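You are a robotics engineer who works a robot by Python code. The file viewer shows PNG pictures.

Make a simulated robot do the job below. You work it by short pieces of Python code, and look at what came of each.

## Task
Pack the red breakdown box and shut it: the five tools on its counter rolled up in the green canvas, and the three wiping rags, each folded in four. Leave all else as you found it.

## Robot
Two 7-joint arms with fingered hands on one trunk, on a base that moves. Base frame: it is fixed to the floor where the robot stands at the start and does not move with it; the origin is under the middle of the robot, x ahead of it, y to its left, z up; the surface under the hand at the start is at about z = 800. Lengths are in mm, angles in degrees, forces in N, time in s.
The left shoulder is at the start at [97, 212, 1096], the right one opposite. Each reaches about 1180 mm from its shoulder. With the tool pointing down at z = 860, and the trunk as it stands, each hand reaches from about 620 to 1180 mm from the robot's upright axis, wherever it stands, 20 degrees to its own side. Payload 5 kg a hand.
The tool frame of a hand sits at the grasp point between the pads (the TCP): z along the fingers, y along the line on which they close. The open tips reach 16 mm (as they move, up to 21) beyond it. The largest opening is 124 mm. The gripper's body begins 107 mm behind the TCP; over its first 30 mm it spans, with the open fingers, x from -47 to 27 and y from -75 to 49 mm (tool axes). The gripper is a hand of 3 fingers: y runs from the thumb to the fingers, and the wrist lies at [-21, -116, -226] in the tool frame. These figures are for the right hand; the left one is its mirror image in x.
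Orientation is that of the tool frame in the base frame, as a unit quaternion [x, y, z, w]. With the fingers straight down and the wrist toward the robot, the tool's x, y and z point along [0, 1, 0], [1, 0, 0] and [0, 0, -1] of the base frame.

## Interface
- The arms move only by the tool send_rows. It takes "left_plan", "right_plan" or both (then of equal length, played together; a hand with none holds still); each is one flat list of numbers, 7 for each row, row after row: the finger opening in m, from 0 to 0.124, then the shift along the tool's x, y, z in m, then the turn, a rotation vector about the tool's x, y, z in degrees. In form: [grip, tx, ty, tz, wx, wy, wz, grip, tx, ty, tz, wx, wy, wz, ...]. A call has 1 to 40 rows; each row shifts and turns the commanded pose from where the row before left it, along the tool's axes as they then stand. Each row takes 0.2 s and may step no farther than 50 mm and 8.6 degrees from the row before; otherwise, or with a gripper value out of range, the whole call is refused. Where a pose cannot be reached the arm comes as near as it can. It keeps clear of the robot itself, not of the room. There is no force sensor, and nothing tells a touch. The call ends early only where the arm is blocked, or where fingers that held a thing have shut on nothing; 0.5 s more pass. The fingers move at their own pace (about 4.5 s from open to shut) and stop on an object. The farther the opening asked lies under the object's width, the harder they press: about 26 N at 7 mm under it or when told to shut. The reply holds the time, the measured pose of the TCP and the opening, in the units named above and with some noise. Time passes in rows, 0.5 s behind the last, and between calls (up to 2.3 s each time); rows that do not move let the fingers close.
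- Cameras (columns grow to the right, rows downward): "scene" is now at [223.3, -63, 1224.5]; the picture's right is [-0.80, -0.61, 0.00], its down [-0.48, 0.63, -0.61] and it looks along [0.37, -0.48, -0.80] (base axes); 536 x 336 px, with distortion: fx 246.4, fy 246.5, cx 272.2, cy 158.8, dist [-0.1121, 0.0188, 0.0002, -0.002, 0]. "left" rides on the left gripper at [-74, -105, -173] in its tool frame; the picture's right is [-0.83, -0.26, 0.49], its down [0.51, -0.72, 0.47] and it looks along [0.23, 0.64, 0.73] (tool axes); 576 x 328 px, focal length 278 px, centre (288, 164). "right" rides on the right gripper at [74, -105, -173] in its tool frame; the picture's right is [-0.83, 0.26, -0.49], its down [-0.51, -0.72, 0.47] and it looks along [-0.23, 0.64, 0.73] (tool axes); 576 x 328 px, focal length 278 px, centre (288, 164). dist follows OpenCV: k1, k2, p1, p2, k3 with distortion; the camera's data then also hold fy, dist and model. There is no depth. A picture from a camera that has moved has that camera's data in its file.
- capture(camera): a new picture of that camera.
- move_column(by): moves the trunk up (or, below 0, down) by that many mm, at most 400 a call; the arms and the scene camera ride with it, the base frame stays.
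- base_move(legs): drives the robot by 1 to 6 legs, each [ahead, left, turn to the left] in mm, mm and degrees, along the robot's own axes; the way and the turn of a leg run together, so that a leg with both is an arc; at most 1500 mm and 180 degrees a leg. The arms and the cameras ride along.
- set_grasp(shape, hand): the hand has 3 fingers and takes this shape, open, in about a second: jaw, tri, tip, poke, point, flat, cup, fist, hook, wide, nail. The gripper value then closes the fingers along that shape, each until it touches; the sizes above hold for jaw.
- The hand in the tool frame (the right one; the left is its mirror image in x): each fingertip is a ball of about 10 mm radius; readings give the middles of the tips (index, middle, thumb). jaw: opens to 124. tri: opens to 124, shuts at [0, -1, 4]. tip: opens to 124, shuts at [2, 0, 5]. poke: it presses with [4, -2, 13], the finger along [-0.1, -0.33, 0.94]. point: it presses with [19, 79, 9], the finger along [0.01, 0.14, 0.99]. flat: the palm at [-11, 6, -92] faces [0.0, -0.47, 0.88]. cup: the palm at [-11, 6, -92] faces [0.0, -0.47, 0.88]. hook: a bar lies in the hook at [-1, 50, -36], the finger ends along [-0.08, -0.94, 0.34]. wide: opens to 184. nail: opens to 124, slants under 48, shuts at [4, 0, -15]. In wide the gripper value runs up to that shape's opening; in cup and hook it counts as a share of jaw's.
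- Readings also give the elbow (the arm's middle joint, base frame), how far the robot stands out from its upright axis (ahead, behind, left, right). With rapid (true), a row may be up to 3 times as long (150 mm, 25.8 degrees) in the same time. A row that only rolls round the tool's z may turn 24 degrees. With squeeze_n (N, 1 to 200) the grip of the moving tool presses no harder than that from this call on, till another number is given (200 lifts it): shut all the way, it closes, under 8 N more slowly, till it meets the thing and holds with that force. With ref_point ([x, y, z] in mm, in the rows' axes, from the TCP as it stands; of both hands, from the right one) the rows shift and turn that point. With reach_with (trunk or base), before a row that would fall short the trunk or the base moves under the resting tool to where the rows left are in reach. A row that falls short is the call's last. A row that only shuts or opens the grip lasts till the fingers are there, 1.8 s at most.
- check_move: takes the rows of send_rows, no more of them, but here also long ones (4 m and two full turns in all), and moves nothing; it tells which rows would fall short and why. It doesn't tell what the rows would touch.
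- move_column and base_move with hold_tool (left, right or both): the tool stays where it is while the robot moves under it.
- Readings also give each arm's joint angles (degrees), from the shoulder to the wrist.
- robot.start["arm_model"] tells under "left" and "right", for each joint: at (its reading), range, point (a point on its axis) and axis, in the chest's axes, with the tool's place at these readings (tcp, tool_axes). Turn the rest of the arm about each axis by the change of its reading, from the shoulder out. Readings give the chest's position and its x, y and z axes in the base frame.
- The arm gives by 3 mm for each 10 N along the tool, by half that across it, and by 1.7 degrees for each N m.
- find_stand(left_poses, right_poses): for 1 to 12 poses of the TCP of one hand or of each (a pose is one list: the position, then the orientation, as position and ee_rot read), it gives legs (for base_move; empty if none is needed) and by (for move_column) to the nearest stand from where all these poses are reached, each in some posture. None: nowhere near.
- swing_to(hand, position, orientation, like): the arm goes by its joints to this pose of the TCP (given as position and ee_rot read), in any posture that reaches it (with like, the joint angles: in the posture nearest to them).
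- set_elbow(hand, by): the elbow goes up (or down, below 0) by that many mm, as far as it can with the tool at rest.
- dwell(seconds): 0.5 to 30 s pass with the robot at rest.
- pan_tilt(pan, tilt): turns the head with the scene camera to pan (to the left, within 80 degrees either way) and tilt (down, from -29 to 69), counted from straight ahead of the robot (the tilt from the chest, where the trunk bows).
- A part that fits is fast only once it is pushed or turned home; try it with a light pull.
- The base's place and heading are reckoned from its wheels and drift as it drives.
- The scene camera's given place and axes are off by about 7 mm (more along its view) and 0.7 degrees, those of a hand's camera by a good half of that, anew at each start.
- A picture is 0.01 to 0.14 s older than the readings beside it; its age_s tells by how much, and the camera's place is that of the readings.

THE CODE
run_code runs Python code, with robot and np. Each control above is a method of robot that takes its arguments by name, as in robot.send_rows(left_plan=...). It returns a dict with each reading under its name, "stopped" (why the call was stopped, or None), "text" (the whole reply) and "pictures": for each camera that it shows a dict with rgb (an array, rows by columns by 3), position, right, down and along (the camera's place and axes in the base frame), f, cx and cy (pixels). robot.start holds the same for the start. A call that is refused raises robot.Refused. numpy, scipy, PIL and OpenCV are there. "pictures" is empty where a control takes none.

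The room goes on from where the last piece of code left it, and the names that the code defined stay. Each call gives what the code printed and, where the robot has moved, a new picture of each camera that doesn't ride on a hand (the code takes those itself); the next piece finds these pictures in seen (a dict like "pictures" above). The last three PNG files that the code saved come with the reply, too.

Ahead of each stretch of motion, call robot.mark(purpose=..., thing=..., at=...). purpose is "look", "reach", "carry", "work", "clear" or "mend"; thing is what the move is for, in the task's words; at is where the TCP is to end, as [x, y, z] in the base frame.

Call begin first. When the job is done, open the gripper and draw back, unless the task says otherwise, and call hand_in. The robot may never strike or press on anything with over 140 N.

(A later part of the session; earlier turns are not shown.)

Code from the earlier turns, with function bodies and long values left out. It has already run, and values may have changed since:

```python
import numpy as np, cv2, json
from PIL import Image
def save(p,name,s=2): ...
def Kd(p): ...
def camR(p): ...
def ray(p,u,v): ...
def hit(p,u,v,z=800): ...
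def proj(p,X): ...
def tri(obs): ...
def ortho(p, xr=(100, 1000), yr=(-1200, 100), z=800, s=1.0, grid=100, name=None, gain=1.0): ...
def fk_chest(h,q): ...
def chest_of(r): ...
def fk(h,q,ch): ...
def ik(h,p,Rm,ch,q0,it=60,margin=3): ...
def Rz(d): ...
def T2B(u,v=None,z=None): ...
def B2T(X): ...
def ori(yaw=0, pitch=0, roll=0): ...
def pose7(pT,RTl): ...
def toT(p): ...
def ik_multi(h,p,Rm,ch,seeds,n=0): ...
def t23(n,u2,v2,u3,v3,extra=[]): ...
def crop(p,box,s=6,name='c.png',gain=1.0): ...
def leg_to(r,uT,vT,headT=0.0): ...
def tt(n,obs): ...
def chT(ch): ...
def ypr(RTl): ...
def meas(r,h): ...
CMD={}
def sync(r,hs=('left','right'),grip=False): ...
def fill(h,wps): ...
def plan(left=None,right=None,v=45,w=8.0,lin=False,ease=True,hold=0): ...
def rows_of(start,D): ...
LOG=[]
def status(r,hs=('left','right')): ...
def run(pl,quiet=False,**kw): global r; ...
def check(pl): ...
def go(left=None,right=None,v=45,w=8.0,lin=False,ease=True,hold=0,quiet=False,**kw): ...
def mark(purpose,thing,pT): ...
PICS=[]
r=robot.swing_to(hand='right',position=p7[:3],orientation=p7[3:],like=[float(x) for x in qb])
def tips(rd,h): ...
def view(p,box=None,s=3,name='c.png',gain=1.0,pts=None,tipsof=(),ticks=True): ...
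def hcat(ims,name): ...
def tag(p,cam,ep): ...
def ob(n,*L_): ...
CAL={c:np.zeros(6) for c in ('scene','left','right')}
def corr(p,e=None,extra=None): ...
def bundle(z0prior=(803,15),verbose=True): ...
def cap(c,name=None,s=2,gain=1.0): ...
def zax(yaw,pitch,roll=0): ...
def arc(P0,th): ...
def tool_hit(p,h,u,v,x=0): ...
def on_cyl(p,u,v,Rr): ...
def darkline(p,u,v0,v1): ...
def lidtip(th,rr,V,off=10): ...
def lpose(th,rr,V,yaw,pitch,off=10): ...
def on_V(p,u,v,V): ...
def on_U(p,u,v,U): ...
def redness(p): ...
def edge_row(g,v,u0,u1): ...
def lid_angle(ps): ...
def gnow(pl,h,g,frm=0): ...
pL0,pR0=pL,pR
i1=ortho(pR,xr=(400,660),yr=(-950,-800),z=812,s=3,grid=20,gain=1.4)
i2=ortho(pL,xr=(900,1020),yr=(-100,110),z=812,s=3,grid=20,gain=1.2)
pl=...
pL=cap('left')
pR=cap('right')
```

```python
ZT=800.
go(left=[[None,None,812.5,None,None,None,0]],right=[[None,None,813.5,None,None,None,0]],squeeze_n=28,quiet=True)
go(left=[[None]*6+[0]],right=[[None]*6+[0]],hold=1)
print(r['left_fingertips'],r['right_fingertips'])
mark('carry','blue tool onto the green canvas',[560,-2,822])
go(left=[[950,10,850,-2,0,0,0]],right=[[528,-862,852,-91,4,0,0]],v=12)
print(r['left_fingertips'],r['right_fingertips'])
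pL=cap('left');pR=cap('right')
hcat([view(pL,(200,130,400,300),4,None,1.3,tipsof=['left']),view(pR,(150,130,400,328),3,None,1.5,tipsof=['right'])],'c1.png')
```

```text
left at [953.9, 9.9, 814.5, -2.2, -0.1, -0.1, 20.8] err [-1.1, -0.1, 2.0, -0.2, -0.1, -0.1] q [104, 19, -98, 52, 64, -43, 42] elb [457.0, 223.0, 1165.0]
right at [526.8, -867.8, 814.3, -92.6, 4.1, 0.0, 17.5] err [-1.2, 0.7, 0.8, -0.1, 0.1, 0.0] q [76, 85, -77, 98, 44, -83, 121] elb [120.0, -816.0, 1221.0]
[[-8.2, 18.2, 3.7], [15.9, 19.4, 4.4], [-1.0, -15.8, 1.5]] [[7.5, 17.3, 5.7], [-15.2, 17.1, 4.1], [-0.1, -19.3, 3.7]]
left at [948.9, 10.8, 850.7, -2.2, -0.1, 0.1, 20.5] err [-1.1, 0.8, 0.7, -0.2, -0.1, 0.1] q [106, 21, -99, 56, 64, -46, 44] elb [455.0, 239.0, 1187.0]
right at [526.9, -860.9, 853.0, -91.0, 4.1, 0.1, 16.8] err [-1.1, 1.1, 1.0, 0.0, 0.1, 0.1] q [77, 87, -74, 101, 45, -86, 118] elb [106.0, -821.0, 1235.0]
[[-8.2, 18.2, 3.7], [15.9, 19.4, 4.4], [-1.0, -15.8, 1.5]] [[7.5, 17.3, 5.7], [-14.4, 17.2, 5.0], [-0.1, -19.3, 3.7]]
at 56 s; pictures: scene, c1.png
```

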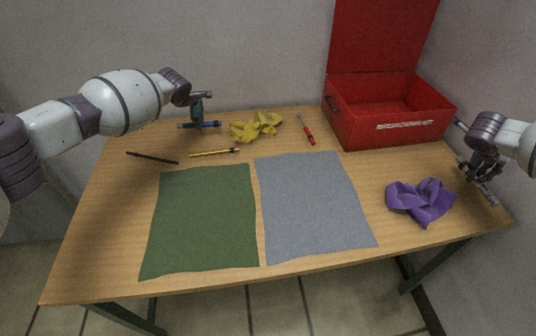

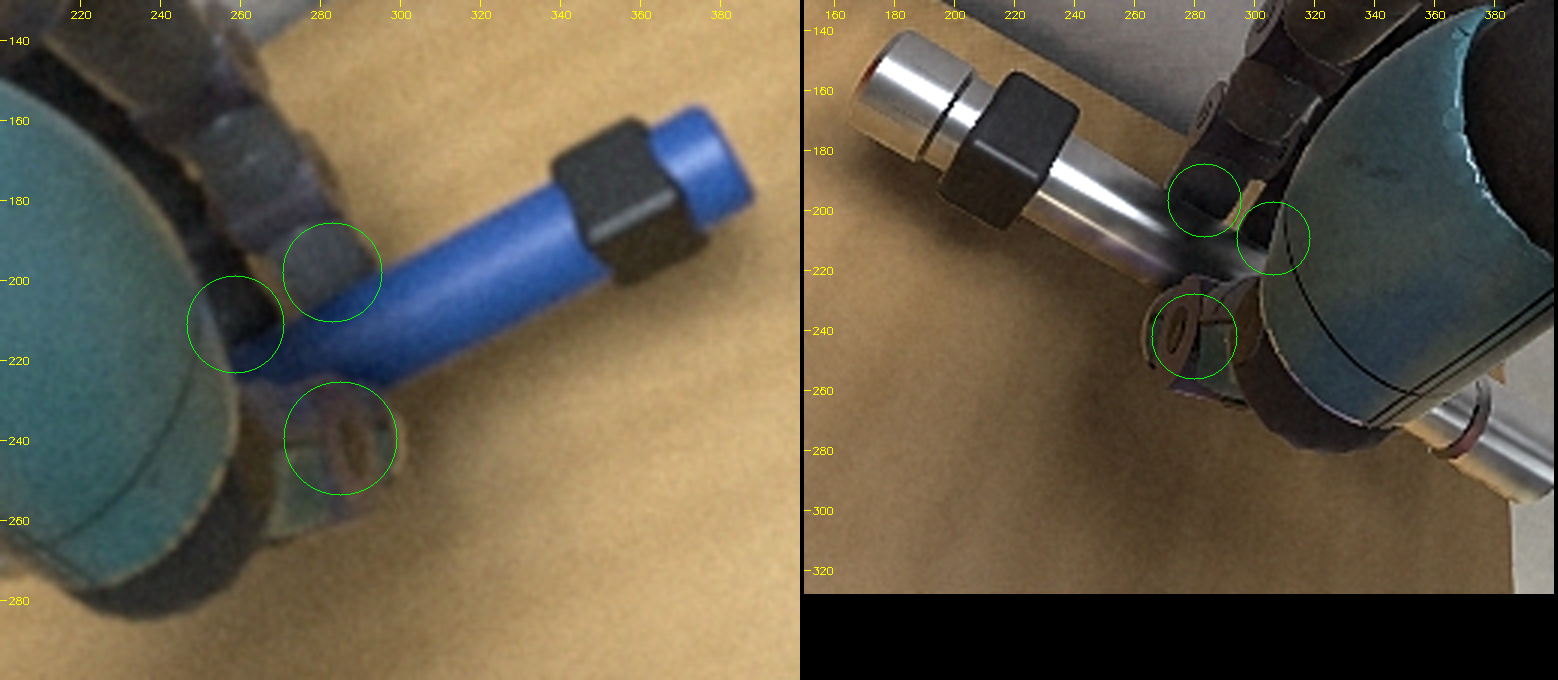

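```python
LM,Z0=bundle(z0prior=(800.8,0.5),verbose=False); print(Z0,{k:v.round(2).tolist() for k,v in CAL.items()}); print({k:v.round(0).tolist() for k,v in LM.items()})
pl=plan(left=[[850,6,885,0,0,0,0],[640,0,880,0,0,0,0],[563,-4,845,0,0,0,0],[560,-4,816.5,0,0,0,0]],
        right=[[535,-780,915,-70,5,0,0],[540,-560,935,-30,12,0,0],[540,-420,930,-10,20,0,0],[538,-380,925,-5,22,0,0]],v=[35,40,35,14],w=7)
check(pl); run(pl)
mark('clear','blue tool',[760,-30,900])
go(left=[[None]*6+[31]],hold=1)
pl=plan(left=[[562,-4,860,0,0,0,34],[700,10,910,0,0,0,34],[826,-36,880,1.6,0,0,34]],v=[25,45,35]); run(pl)
pL=cap('left');ps=cap('scene')
ortho(ps,xr=(370,900),yr=(-480,320),z=ZT+10,s=1.6,grid=50,name='o1.png',gain=1.3)
view(pL,None,2,'c1.png',1.2,tipsof=['left']);
```

```text
800.8979088318507 {'scene': [-3.52, 2.3, 0.7, -0.14, -0.15, 0.06], 'left': [4.19, 0.14, 3.02, -0.24, 0.13, 0.03], 'right': [1.87, 3.54, 4.15, -0.26, 0.34, -0.06]}
{'F': [757.0, -503.0, 966.0], 'FR': [758.0, -916.0, 965.0], 'G': [1051.0, -503.0, 965.0], 'HL': [795.0, -651.0, 968.0], 'HR': [798.0, -774.0, 967.0], 't:A': [764.0, 145.0, 801.0], 't:B': [761.0, -155.0, 801.0], 't:C': [778.0, -174.0, 801.0], 't:D': [776.0, -472.0, 800.0], 't:E': [757.0, -505.0, 802.0], 't:I': [1081.0, 396.0, 801.0], 't:J': [403.0, 152.0, 801.0], 't:K': [401.0, -148.0, 801.0], 't:L': [399.0, -166.0, 801.0], 't:M': [397.0, -464.0, 801.0], 't:N': [376.0, -939.0, 801.0]}
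check(17 rows): every row is in reach
left fingertips at the last pose, as now bent (base frame): [[534.0, -220.0, 813.0], [543.0, -198.0, 813.0], [505.0, -201.0, 815.0]]
right fingertips at the last pose, as now bent (base frame): [[382.0, -549.0, 928.0], [371.0, -569.0, 927.0], [347.0, -541.0, 916.0]]
left at [558.6, -2.9, 818.9, 0.0, -0.1, -0.2, 20.5] err [-1.4, 1.1, 2.4, 0.0, -0.1, -0.2] q [102, 48, -106, 125, 29, -71, 90] elb [327.0, 426.0, 1175.0]
right at [536.2, -378.6, 925.2, -4.8, 22.1, 0.2, 16.5] err [-1.8, 1.4, 0.2, 0.2, 0.1, 0.2] q [76, 74, -79, 144, 2, -76, 90] elb [185.0, -791.0, 1165.0]
left at [558.5, -2.9, 817.8, 0.0, -0.1, -0.2, 29.0] err [-1.5, 1.1, 1.3, 0.0, -0.1, -0.2] q [102, 48, -106, 125, 29, -71, 90] elb [327.0, 426.0, 1175.0]
left at [824.8, -34.5, 881.6, 1.5, -0.1, 0.1, 32.7] err [-1.2, 1.5, 1.6, -0.1, -0.1, 0.1] q [110, 30, -101, 86, 51, -59, 70] elb [428.0, 309.0, 1214.0]
at 65 s; pictures: scene, o1.png, c1.png
```

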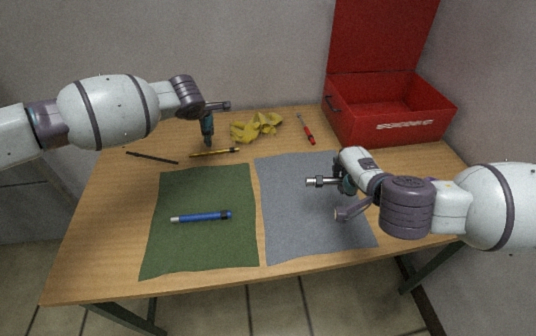

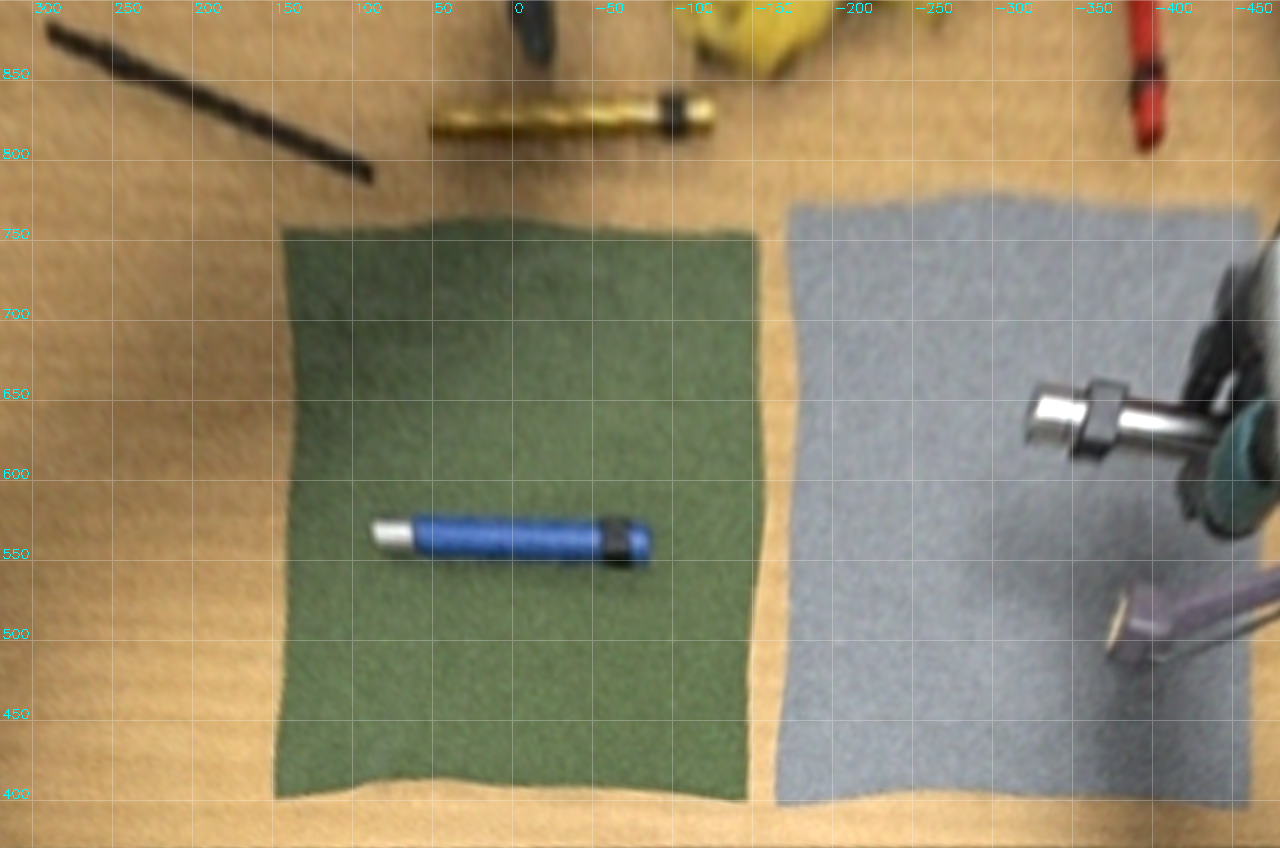

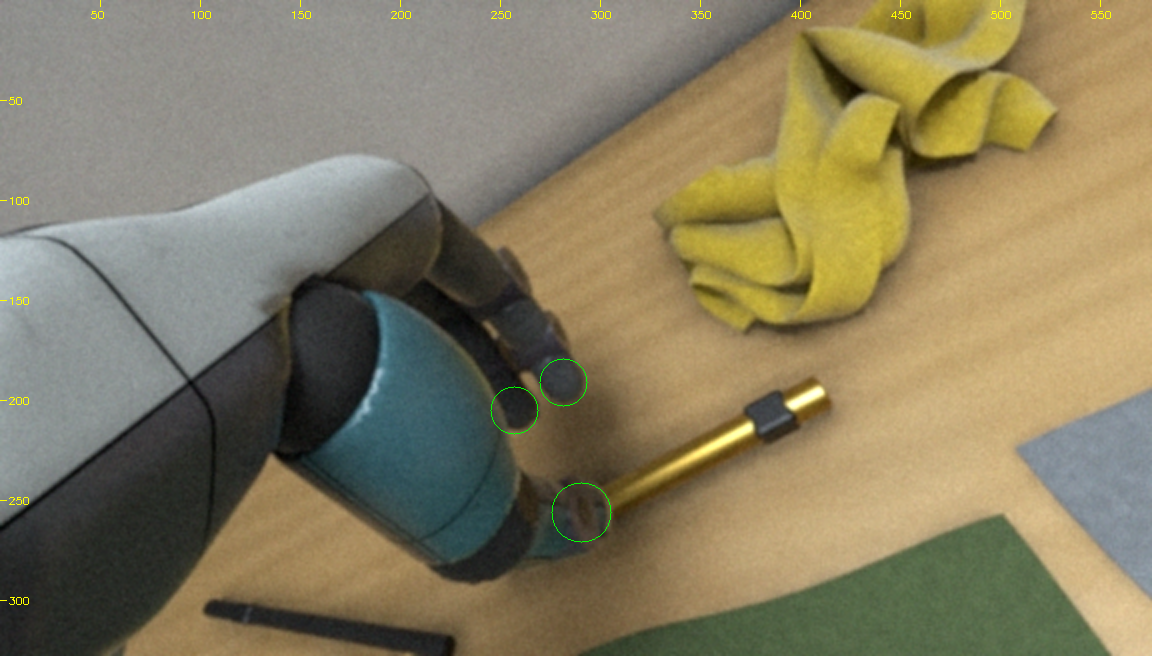

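```python
print([hit(pL,u,v,808).round(1).tolist() for u,v in ((409,196),(360,224),(315,250))])
g1=hit(pL,315,250,808); print(g1)
mark('carry','silver tool onto the green canvas',[531,5,830])
pl=plan(left=[[None,None,870],[g1[0]+0.5,-42,845,1.6,0,0,32],[g1[0]+1,-42,813,1.6,0,0,32]],
        right=[[534,-150,905,0,30,0,0],[530,0,860,0,35,0,0],[531,5,829.5,0,35,0,0]],v=[40,30,10],w=7)
check(pl); run(pl)
pR=cap('right');pL=cap('left');ps=cap('scene')
hcat([view(pL,(200,130,400,300),3,None,1.3,tipsof=['left']),view(pR,(100,100,400,328),3,None,1.5,tipsof=['right'])],'c1.png')
```

```text
[[829.8, -128.2, 808.0], [826.2, -79.1, 808.0], [822.3, -30.3, 808.0]]
[822.31470543 -30.30644841 808.        ]
check(16 rows): every row is in reach
left fingertips at the last pose, as now bent (base frame): [[773.0, -353.0, 809.0], [781.0, -331.0, 809.0], [725.0, -328.0, 810.0]]
right fingertips at the last pose, as now bent (base frame): [[515.0, -186.0, 836.0], [506.0, -207.0, 835.0], [483.0, -182.0, 816.0]]
left at [821.8, -41.3, 816.7, 1.5, -0.2, -0.1, 32.0] err [-1.5, 0.7, 3.7, -0.1, -0.2, -0.1] q [105, 29, -102, 83, 46, -56, 72] elb [429.0, 295.0, 1178.0]
right at [529.0, 5.8, 829.7, -0.0, 35.0, -0.2, 16.5] err [-2.0, 0.8, 0.2, -0.0, -0.0, -0.2] q [71, 19, -94, 118, -27, -103, 89] elb [371.0, -453.0, 940.0]
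at 69 s; pictures: scene, c1.png
```

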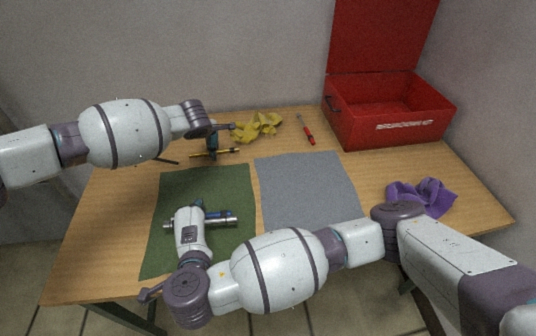

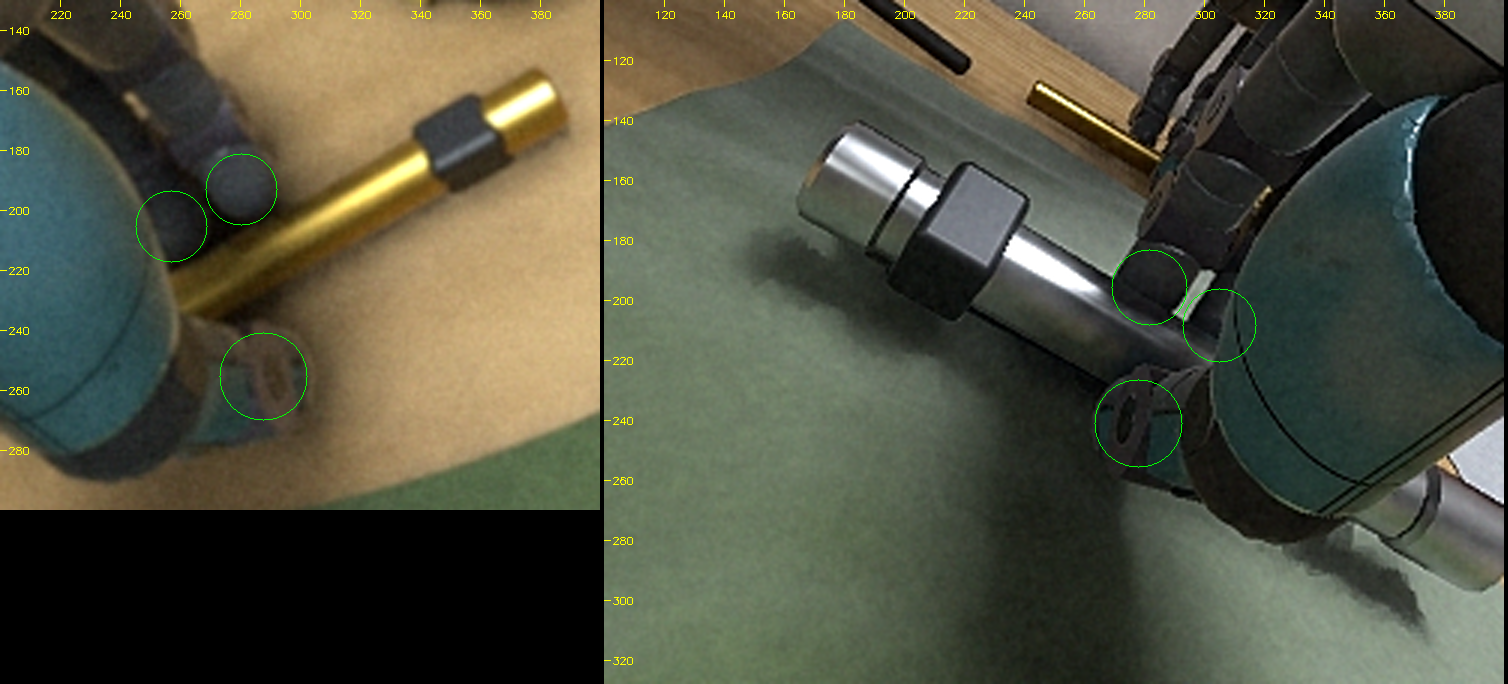

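```python
mark('clear','silver tool',[600,-300,930])
go(left=[[None]*6+[0]],right=[[None]*6+[31]],hold=1,squeeze_n=28)
mark('reach','red tool',[880,-392,815])
pl=plan(left=[[None,None,825],[None,None,860],[None,None,885]],right=[[520,5,862,0,33,0,34],[560,-120,935,-15,22,0,34],[700,-370,940,-50,12,0,34]],v=[20,45,45])
run(pl)
ps=cap('scene')
ortho(ps,xr=(370,900),yr=(-480,320),z=ZT+13,s=1.6,grid=50,name='o1.png',gain=1.3);
```

```text
left at [821.5, -41.7, 816.4, 1.5, -0.1, -0.2, 13.2] err [-1.8, 0.3, 3.4, -0.1, -0.1, -0.2] q [105, 29, -102, 83, 46, -56, 72] elb [429.0, 295.0, 1178.0]
right at [529.3, 5.4, 829.7, -0.0, 35.0, -0.2, 31.4] err [-1.7, 0.4, 0.2, -0.0, -0.0, -0.2] q [71, 19, -94, 119, -27, -102, 89] elb [371.0, -454.0, 940.0]
STOP: stopped in row 7 (left hand): the held thing left the tool; the commanded pose is now the measured one ['stopped in row 7 (left hand): the held thing left the tool; the commanded pose is now the measured one']
left at [822.7, -41.0, 865.2, 1.5, -0.0, 0.0, 0.0] err [-0.6, 1.0, -19.8, -0.1, -0.0, 0.0] q [108, 30, -100, 86, 49, -58, 70] elb [429.0, 305.0, 1203.0]
right at [570.4, -145.8, 936.9, -18.5, 20.4, 0.2, 35.6] err [-129.6, 224.2, -3.1, 31.5, 8.4, 0.2] q [61, 24, -58, 130, -15, -115, 69] elb [317.0, -496.0, 905.0]
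Traceback (most recent call last):
  File "code36", line 6, in <module>
    run(pl)
    ~~~^^^^
  File "code11", line 76, in run
    status(r,pl.keys()); raise RuntimeError('stopped '+str(r['stopped']))
                         ^^^^^^^^^^^^^^^^^^^^^^^^^^^^^^^^^^^^^^^^^^^^^^^^
RuntimeError: stopped stopped in row 7 (left hand): the held thing left the tool; the commanded pose is now the measured one
at 73 s; pictures: scene
```

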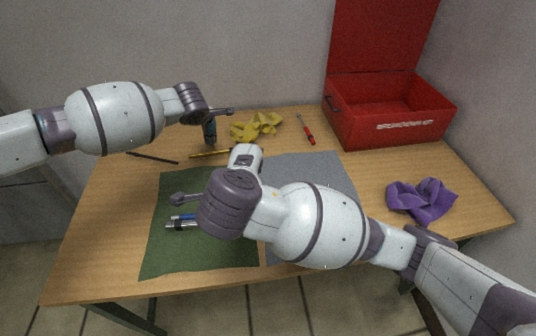

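```python
sync(r)
mark('reach','red tool',[880,-392,815])
r=robot.set_elbow(hand='right',by=260); print(r['stopped']); status(r)
mark('mend','gold tool',[823,-41,805])
r=robot.set_grasp(shape='nail',hand='left'); print(r['stopped'],r['left_grip_width'],r['left_fingertips']); CMD['left'][6]=124
pl=plan(left=[[823,-40,855,1.6,0,0,25]],right=[[720,-370,945,-55,12,0,34],[868,-378,882,-86.6,10,0,34]][1:],v=22,w=5)
pl=plan(left=[[823,-40,860,1.6,0,0,25],[823,-40,850,1.6,0,0,25]],right=[[720,-360,945,-55,14,0,34],[872,-380,882,-86.6,10,0,34]],v=25,w=5)
gnow(pl,'left',25); check(pl); mark('reach','red tool',[880,-392,815]); run(pl)
print(r['left_grip_width'],r['left_fingertips'])
pR=cap('right');pL=cap('left');ps=cap('scene')
view(pL,None,2,'c1.png',1.2,tipsof=['left']);view(pR,None,2,'c2.png',1.4,tipsof=['right'])
ortho(ps,xr=(370,900),yr=(-480,320),z=ZT+13,s=1.6,grid=50,name='o1.png',gain=1.3);
```

```text
None
left at [822.6, -41.0, 865.3, 1.5, -0.2, -0.0, 0.0] err [-0.1, -0.0, 0.1, 0.0, -0.2, -0.0] q [108, 30, -100, 86, 49, -58, 70] elb [429.0, 304.0, 1203.0]
right at [570.5, -146.0, 936.9, -18.5, 20.5, 0.1, 35.6] err [0.1, -0.2, 0.0, 0.0, 0.1, -0.2] q [61, 24, -58, 130, -16, -115, 69] elb [317.0, -496.0, 905.0]
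None 114.2 [[-1.7, 65.4, 4.3], [13.0, -5.2, -53.7], [0.6, -69.2, 3.1]]
check(19 rows): every row is in reach
left fingertips at the last pose, as now bent (base frame): [[814.0, -360.0, 846.0], [752.0, -322.0, 906.0], [684.0, -312.0, 848.0]]
right fingertips at the last pose, as now bent (base frame): [[674.0, -699.0, 882.0], [651.0, -692.0, 882.0], [683.0, -645.0, 874.0]]
left at [822.2, -40.3, 850.4, 1.5, -0.2, -0.0, 26.4] err [-0.8, -0.3, 0.4, -0.1, -0.2, -0.0] q [107, 30, -101, 85, 48, -58, 71] elb [429.0, 302.0, 1195.0]
right at [871.7, -379.9, 882.8, -86.5, 10.0, -0.2, 35.6] err [-0.3, 0.1, 0.8, 0.1, 0.0, -0.2] q [76, 1, -14, 59, -37, -110, 84] elb [423.0, -331.0, 984.0]
26.4 [[-5.2, 22.3, -15.4], [12.6, -4.1, -56.0], [-2.5, -23.5, -15.9]]
at 79 s; pictures: scene, c1.png, c2.png, o1.png
```

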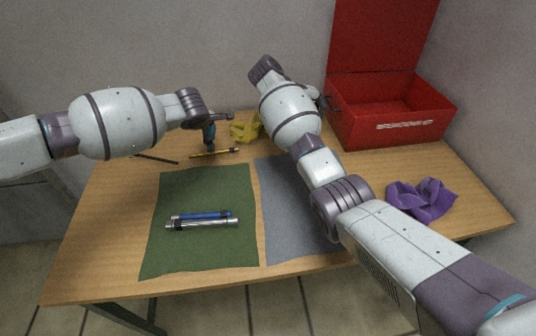

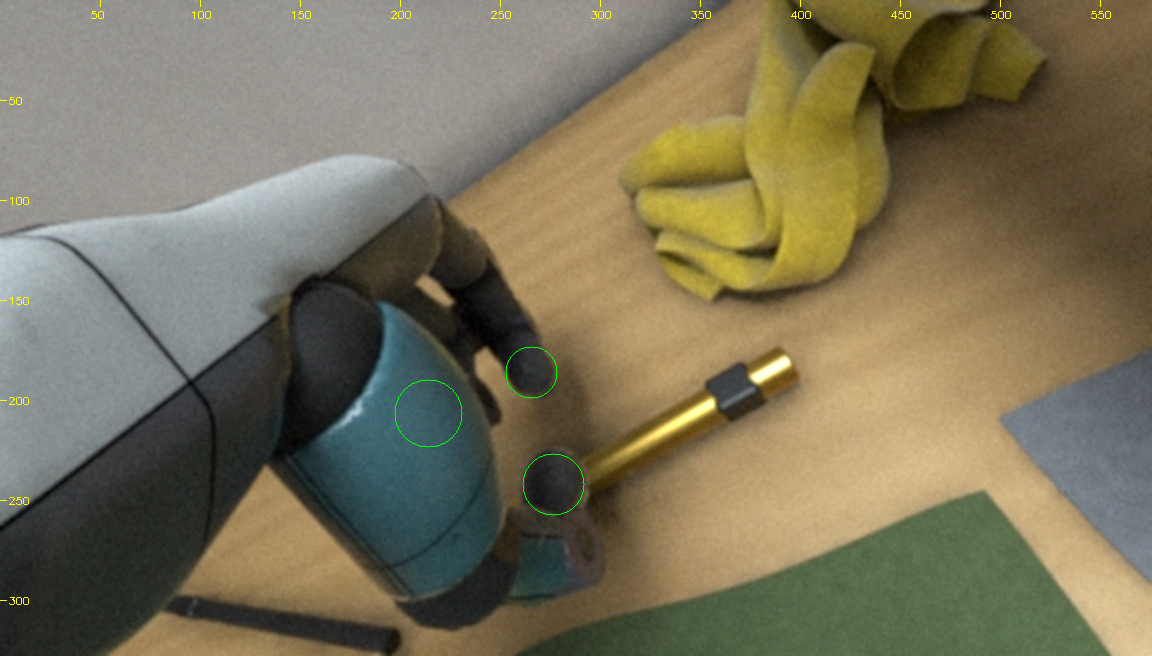

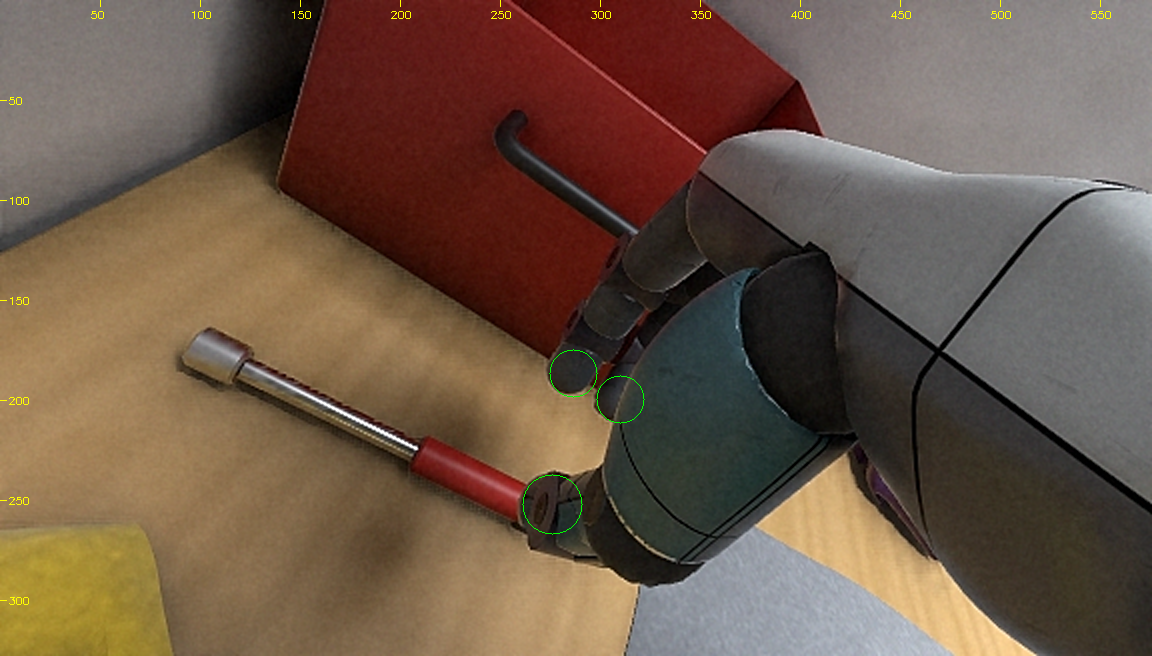

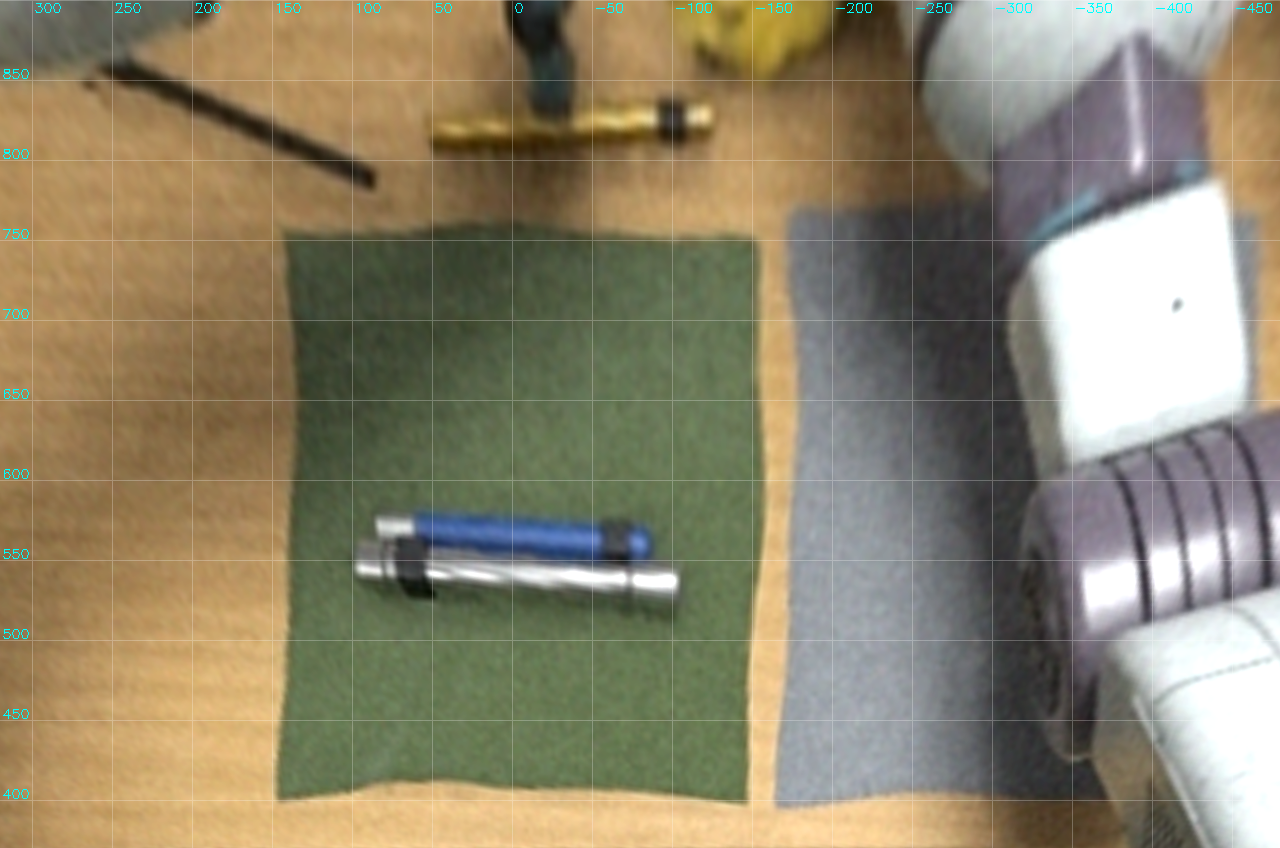

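```python
ga=[hit(pL,u,v,808) for u,v in ((392,181),(345,208),(300,233))]; print(np.round(ga,1))
ra=[hit(pR,u,v,809) for u,v in ((98,171),(125,184),(210,227),(260,253))]; print(np.round(ra,1))
gU=np.polyval(np.polyfit([a[1] for a in ga],[a[0] for a in ga],1),-43); gy=-np.degrees(np.arctan(np.polyfit([a[1] for a in ga],[a[0] for a in ga],1)[0]))
k=np.polyfit([a[0] for a in ra],[a[1] for a in ra],1); rV=np.polyval(k,892); ry=-90+np.degrees(np.arctan(k[0])); print(gU,gy,rV,ry)
pl=plan(left=[[gU+1,-39,815,gy,0,0,25],[gU+1,-39,794,gy,0,0,25]],right=[[892,rV,835,ry,1,0,32],[892,rV,813,ry,0,0,32]],v=[22,10]); check(pl); run(pl)
print(tips(r,'left').round(1),tips(r,'right').round(1))
pR=cap('right');pL=cap('left')
hcat([view(pL,(200,130,400,320),4,None,1.3,tipsof=['left']),view(pR,(100,100,400,328),3,None,1.5,tipsof=['right'])],'c1.png')
```

```text
[[ 831.2 -127.3  808. ]
 [ 828.5  -83.6  808. ]
 [ 826.5  -38.4  808. ]]
[[1012.2 -380.2  809. ]
 [ 990.2 -382.1  809. ]
 [ 911.9 -386.9  809. ]
 [ 859.2 -389.5  809. ]]
826.6397179400396 2.990752610971655 -387.80197929553407 -86.53256127102414
check(6 rows): every row is in reach
left fingertips at the last pose, as now bent (base frame): [[777.0, -349.0, 809.0], [757.0, -323.0, 850.0], [733.0, -332.0, 810.0]]
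right fingertips at the last pose, as now bent (base frame): [[690.0, -713.0, 808.0], [667.0, -706.0, 808.0], [699.0, -659.0, 810.0]]
left at [826.7, -39.4, 795.2, 3.2, -0.1, -0.1, 26.7] err [-1.0, -0.4, 1.2, 0.2, -0.1, -0.1] q [103, 28, -102, 81, 44, -55, 74] elb [430.0, 288.0, 1164.0]
right at [891.7, -387.8, 813.1, -86.6, -0.2, -0.1, 33.7] err [-0.3, 0.0, 0.1, -0.1, -0.2, -0.1] q [77, 1, -8, 50, -31, -102, 87] elb [428.0, -331.0, 991.0]
[[849.3 -43.3 810.6]
 [822.  -26.9 851.2]
 [803.4 -43.2 811.1]] [[ 901.4 -413.7  808.4]
 [ 876.9 -414.7  808.3]
 [ 890.1 -360.5  810.4]]
at 81 s; pictures: scene, c1.png
```

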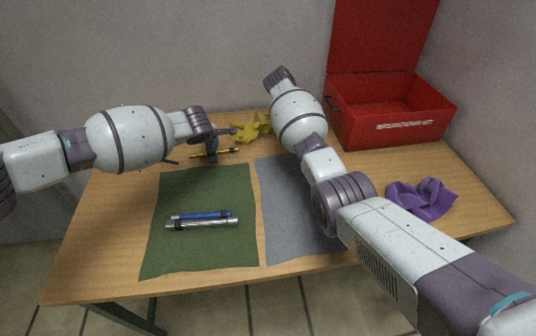

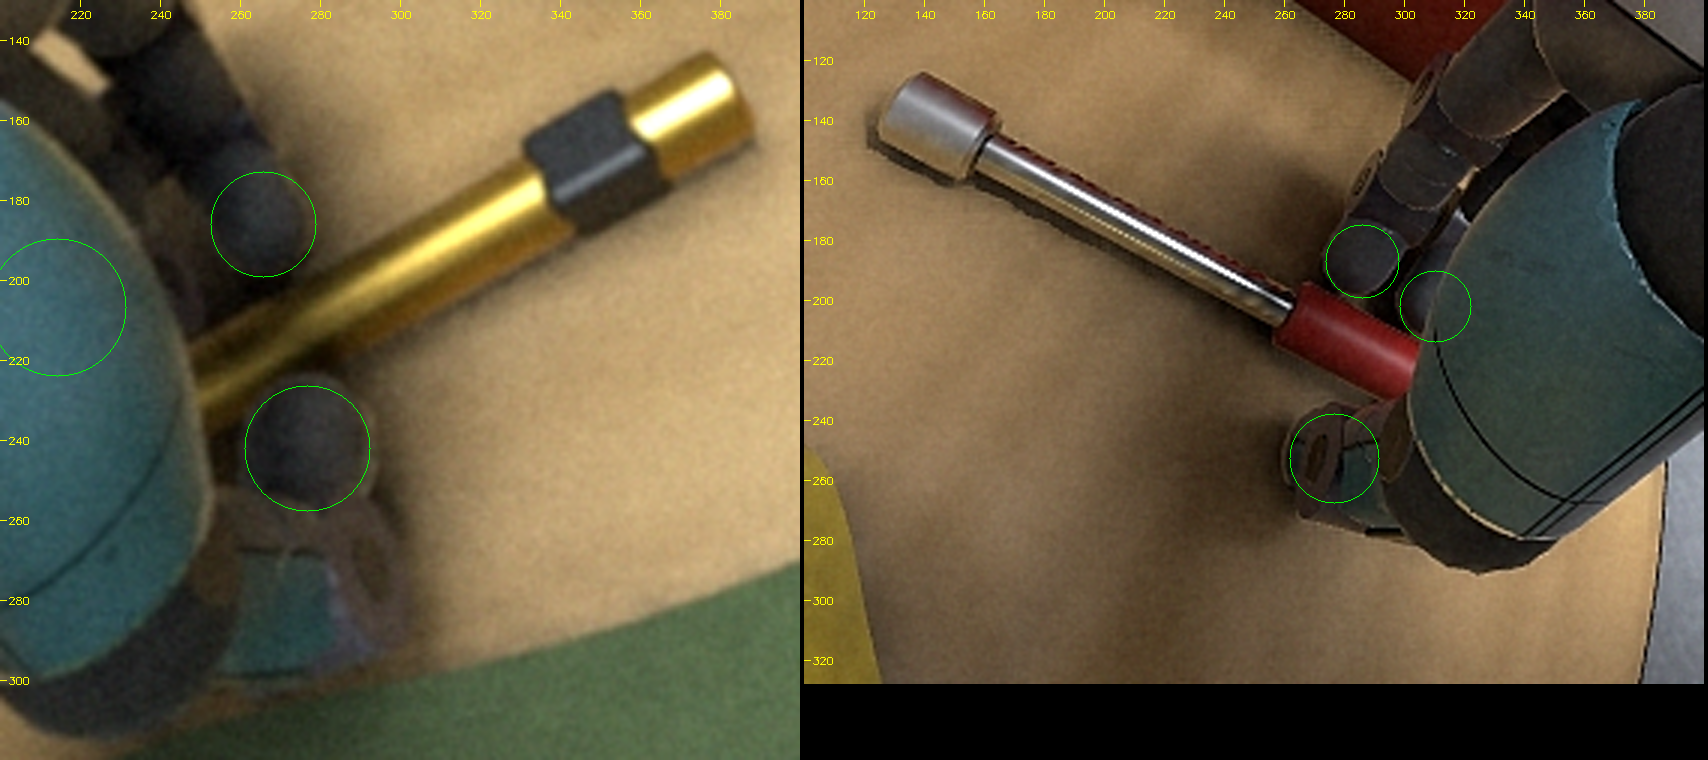

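```python
go(left=[[None,None,791]],right=[[None,None,810]],v=5)
print(tips(r,'left').round(1),tips(r,'right').round(1))
```

```text
left at [827.5, -39.1, 794.8, 3.2, 0.3, -0.2, 26.1] err [-0.1, -0.1, 3.8, 0.2, 0.3, -0.2] q [103, 28, -101, 81, 44, -55, 74] elb [430.0, 287.0, 1163.0]
right at [891.8, -387.6, 811.9, -86.6, -0.2, -0.1, 33.7] err [-0.2, 0.2, 1.9, -0.1, -0.2, -0.1] q [77, 1, -8, 49, -31, -101, 87] elb [428.0, -331.0, 992.0]
[[850.1 -42.8 810.4]
 [822.4 -26.5 850.7]
 [804.1 -42.8 810.6]] [[ 901.5 -413.6  807.2]
 [ 877.1 -414.5  807.1]
 [ 890.2 -360.4  809.2]]
at 81 s; pictures: scene
```

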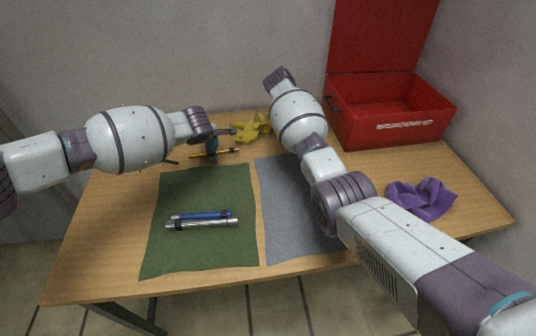

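```python
go(left=[[None]*6+[0]],hold=2,squeeze_n=6)
go(right=[[None]*6+[0]],hold=1,squeeze_n=14)
print(r['left_fingertips'],r['right_fingertips'])
mark('carry','gold tool and red tool onto the green canvas',[548,0,825])
go(left=[[None,None,835]],right=[[None,None,852]],v=8)
print(r['left_fingertips'],r['right_fingertips'])
pR=cap('right');pL=cap('left')
hcat([view(pL,(200,130,400,320),4,None,1.3,tipsof=['left']),view(pR,(100,100,400,328),3,None,1.5,tipsof=['right'])],'c1.png')
```

```text
left at [827.4, -38.9, 794.3, 3.3, 0.3, -0.2, 10.6] err [-0.2, 0.1, 3.3, 0.3, 0.3, -0.2] q [103, 28, -101, 81, 44, -55, 74] elb [430.0, 288.0, 1163.0]
right at [891.5, -387.4, 812.2, -86.6, -0.3, -0.1, 12.2] err [-0.5, 0.4, 2.2, -0.1, -0.3, -0.1] q [77, 1, -8, 50, -31, -101, 87] elb [428.0, -331.0, 991.0]
[[-6.0, 11.2, -16.0], [12.4, -2.8, -70.9], [-2.9, -19.2, -16.7]] [[8.4, 14.1, 5.0], [-15.5, 16.0, 4.6], [0.1, -18.6, 4.3]]
STOP: stopped in row 6 (left hand): the held thing left the tool; the commanded pose is now the measured one ['stopped in row 6 (left hand): the held thing left the tool; the commanded pose is now the measured one']
left at [827.1, -39.3, 830.5, 3.2, -0.1, -0.1, 0.0] err [-0.6, -0.3, -4.5, 0.2, -0.1, -0.1] q [106, 28, -101, 83, 47, -57, 73] elb [430.0, 295.0, 1184.0]
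right at [892.5, -388.3, 848.3, -86.5, 0.1, 0.0, 11.6] err [0.5, -0.5, -3.7, 0.0, 0.1, 0.0] q [78, 2, -9, 53, -30, -105, 86] elb [433.0, -336.0, 998.0]
Traceback (most recent call last):
  File "code40", line 6, in <module>
    go(left=[[None,None,835]],right=[[None,None,852]],v=8)
    ~~^^^^^^^^^^^^^^^^^^^^^^^^^^^^^^^^^^^^^^^^^^^^^^^^^^^^
  File "code11", line 86, in go
    return run(plan(left,right,v,w,lin,ease,hold),quiet,**kw)
  File "code11", line 76, in run
    status(r,pl.keys()); raise RuntimeError('stopped '+str(r['stopped']))
                         ^^^^^^^^^^^^^^^^^^^^^^^^^^^^^^^^^^^^^^^^^^^^^^^^
RuntimeError: stopped stopped in row 6 (left hand): the held thing left the tool; the commanded pose is now the measured one
at 87 s; pictures: scene
```

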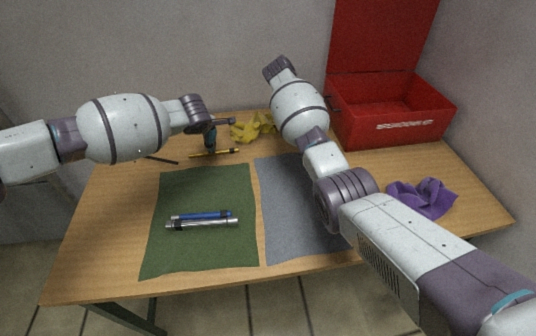

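```python
sync(r)
print(r['left_fingertips'],r['right_fingertips'])
pR=cap('right');pL=cap('left')
hcat([view(pL,(200,130,400,320),4,None,1.3,tipsof=['left']),view(pR,(100,100,400,328),3,None,1.5,tipsof=['right'])],'c1.png')
ps=cap('scene')
view(ps,(150,85,260,175),10,'c2.png',1.4,tipsof=['left']);
```

```text
[[-5.8, 7.1, -14.2], [12.6, -4.5, -57.1], [-3.6, -11.0, -16.4]] [[8.4, 14.1, 5.0], [-15.5, 16.0, 4.6], [0.1, -18.6, 4.3]]
at 87 s; pictures: c1.png, c2.png
```

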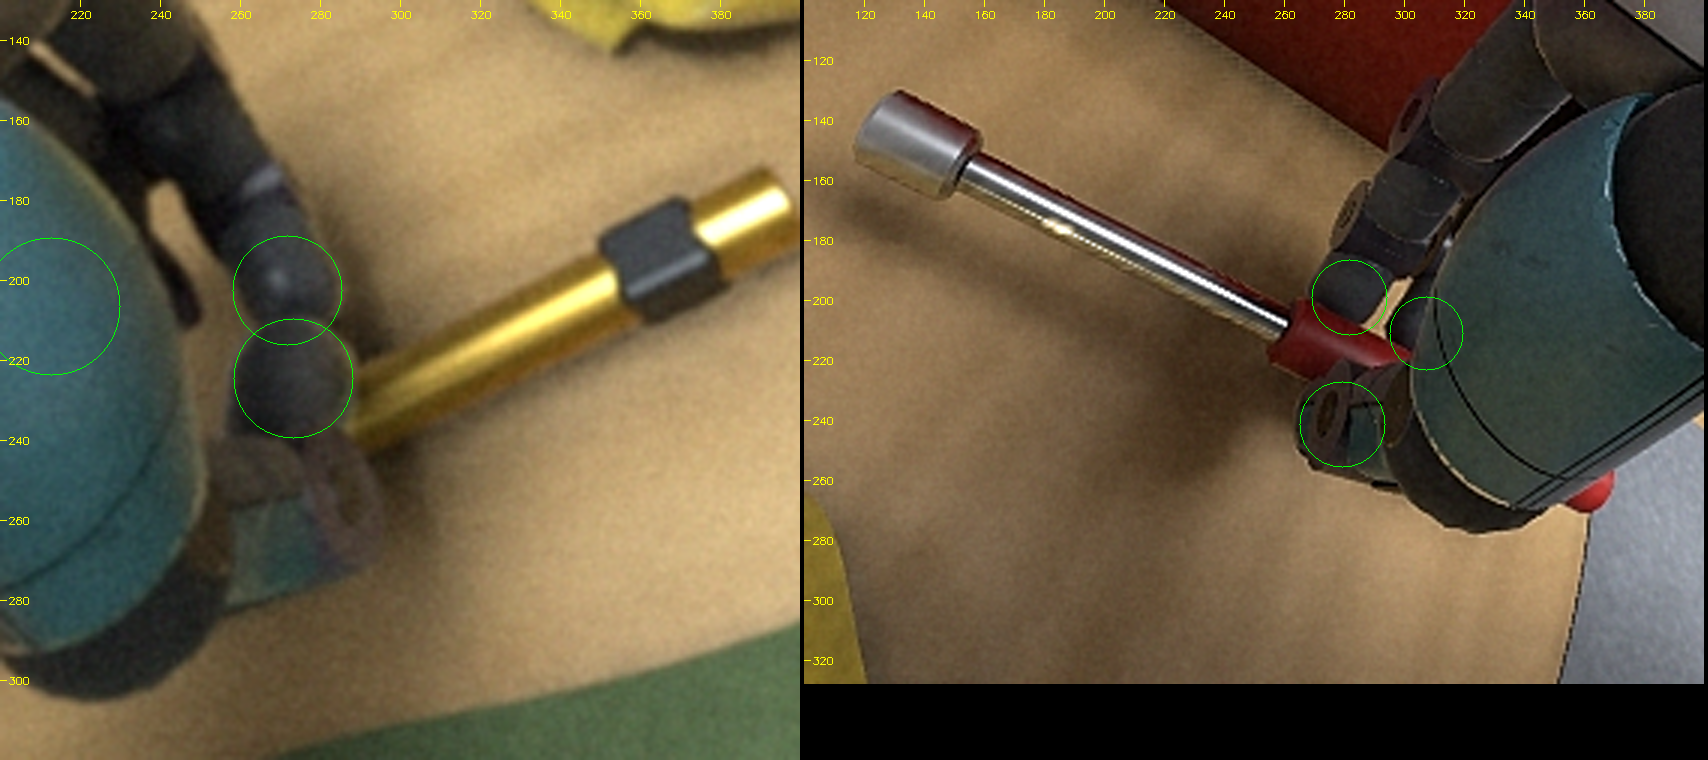

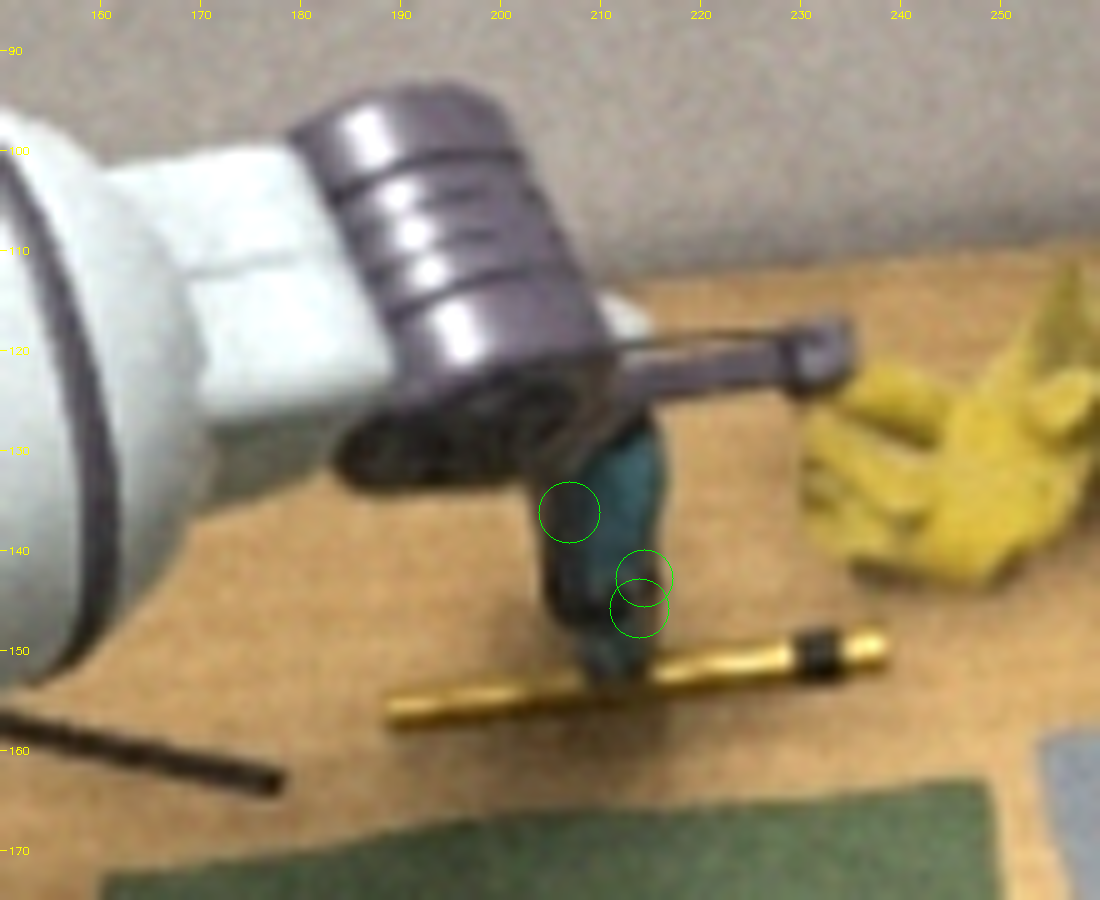

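```python
for lg in LOG[-16:]:
    print(lg['t'],meas(lg,'left').round(1),lg['left_fingertips'],lg['stopped'])
for p_ in PICS[-12:]:
    if p_['cam']=='left':
        q=corr(p_); print(p_['id'],p_['r']['t'],meas(p_['r'],'left').round(0))
```

```text
53.5 [953.1  10.4 815.   -2.1  -0.2  -0.1  41.6] [[-8.5, 30.1, 4.8], [15.8, 29.9, 4.7], [-0.1, -30.6, 3.7]] None
54.2 [953.5  10.3 813.7  -2.2  -0.1  -0.1  25.7] [[-9.6, 18.7, 2.5], [15.4, 21.1, 2.6], [-0.9, -15.1, 0.7]] None
54.9 [953.9   9.9 814.5  -2.2  -0.1  -0.1  20.8] [[-8.2, 18.2, 3.7], [15.9, 19.4, 4.4], [-1.0, -15.8, 1.5]] None
56.4 [948.9  10.8 850.7  -2.2  -0.1   0.1  20.5] [[-8.2, 18.2, 3.7], [15.9, 19.4, 4.4], [-1.0, -15.8, 1.5]] None
60.3 [558.6  -2.9 818.9   0.   -0.1  -0.2  20.5] [[-8.2, 18.2, 3.7], [15.9, 19.4, 4.4], [-1.0, -15.8, 1.5]] None
62.0 [558.5  -2.9 817.8   0.   -0.1  -0.2  29. ] [[-8.3, 20.6, 4.1], [16.0, 23.7, 4.7], [-1.2, -17.4, 2.0]] None
65.0 [824.8 -34.5 881.6   1.5  -0.1   0.1  32.7] [[-8.4, 25.9, 4.8], [16.5, 26.4, 5.2], [-0.6, -27.3, 4.2]] None
68.7 [821.8 -41.3 816.7   1.5  -0.2  -0.1  32. ] [[-6.8, 25.3, 5.5], [16.5, 26.4, 5.2], [1.3, -25.9, 3.9]] None
70.6 [821.5 -41.7 816.4   1.5  -0.1  -0.2  13.2] [[-7.9, 17.3, 3.5], [15.1, 17.4, 4.4], [0.7, -11.4, 2.9]] None
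72.7 [822.7 -41.  865.2   1.5  -0.    0.    0. ] [[-8.0, 7.4, 4.9], [14.7, 4.9, 3.7], [0.3, -3.8, 1.4]] stopped in row 7 (left hand): the held thing left the tool; the commanded pose is now the measured one
78.9 [822.2 -40.3 850.4   1.5  -0.2  -0.   26.4] [[-5.2, 22.3, -15.4], [12.6, -4.1, -56.0], [-2.5, -23.5, -15.9]] None
80.7 [826.7 -39.4 795.2   3.2  -0.1  -0.1  26.7] [[-5.2, 22.3, -15.4], [12.6, -4.1, -56.0], [-2.5, -23.5, -15.9]] None
81.3 [827.5 -39.1 794.8   3.2   0.3  -0.2  26.1] [[-5.0, 22.4, -15.5], [12.6, -4.1, -56.0], [-2.5, -23.5, -15.9]] None
83.4 [827.4 -38.9 794.3   3.3   0.3  -0.2  10.6] [[-6.9, 11.5, -15.4], [12.7, -4.2, -67.3], [-2.9, -19.2, -16.7]] None
85.1 [827.4 -39.4 794.1   3.2   0.1  -0.2  10.9] [[-6.0, 11.2, -16.0], [12.4, -2.8, -70.9], [-2.9, -19.2, -16.7]] None
86.7 [827.1 -39.3 830.5   3.2  -0.1  -0.1   0. ] [[-5.8, 7.1, -14.2], [12.6, -4.5, -57.1], [-3.6, -11.0, -16.4]] stopped in row 6 (left hand): the held thing left the tool; the commanded pose is now the measured one
30 68.7 [822. -41. 817.   2.  -0.  -0.  32.]
33 78.9 [822. -40. 850.   2.  -0.  -0.  26.]
36 80.7 [827. -39. 795.   3.  -0.  -0.  27.]
38 86.7 [827. -39. 830.   3.  -0.  -0.   0.]
at 87 s; pictures: none, as the robot has not moved
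```

```python
ids=[p_['id'] for p_ in PICS if p_['cam']=='left' and p_['r']['t']>64]; print(ids)
ims=[]
for i in ids:
    q=corr(PICS[i]); c=proj(q,[828,-100,808])[0]
    ims.append(view(q,(c[0]-40,c[1]-35,c[0]+45,c[1]+35),6,None,1.3,pts=[[828,-100,808]]))
H=min(i.shape[0] for i in ims);Wd=min(i.shape[1] for i in ims); ims=[i[:H,:Wd] for i in ims]
while len(ims)<6: ims.append(ims[0]*0)
Image.fromarray(np.vstack([np.hstack(ims[:3]),np.hstack(ims[3:6])])).save('c1.png')
```

```text
[27, 30, 33, 36, 38]
at 87 s; pictures: c1.png
```

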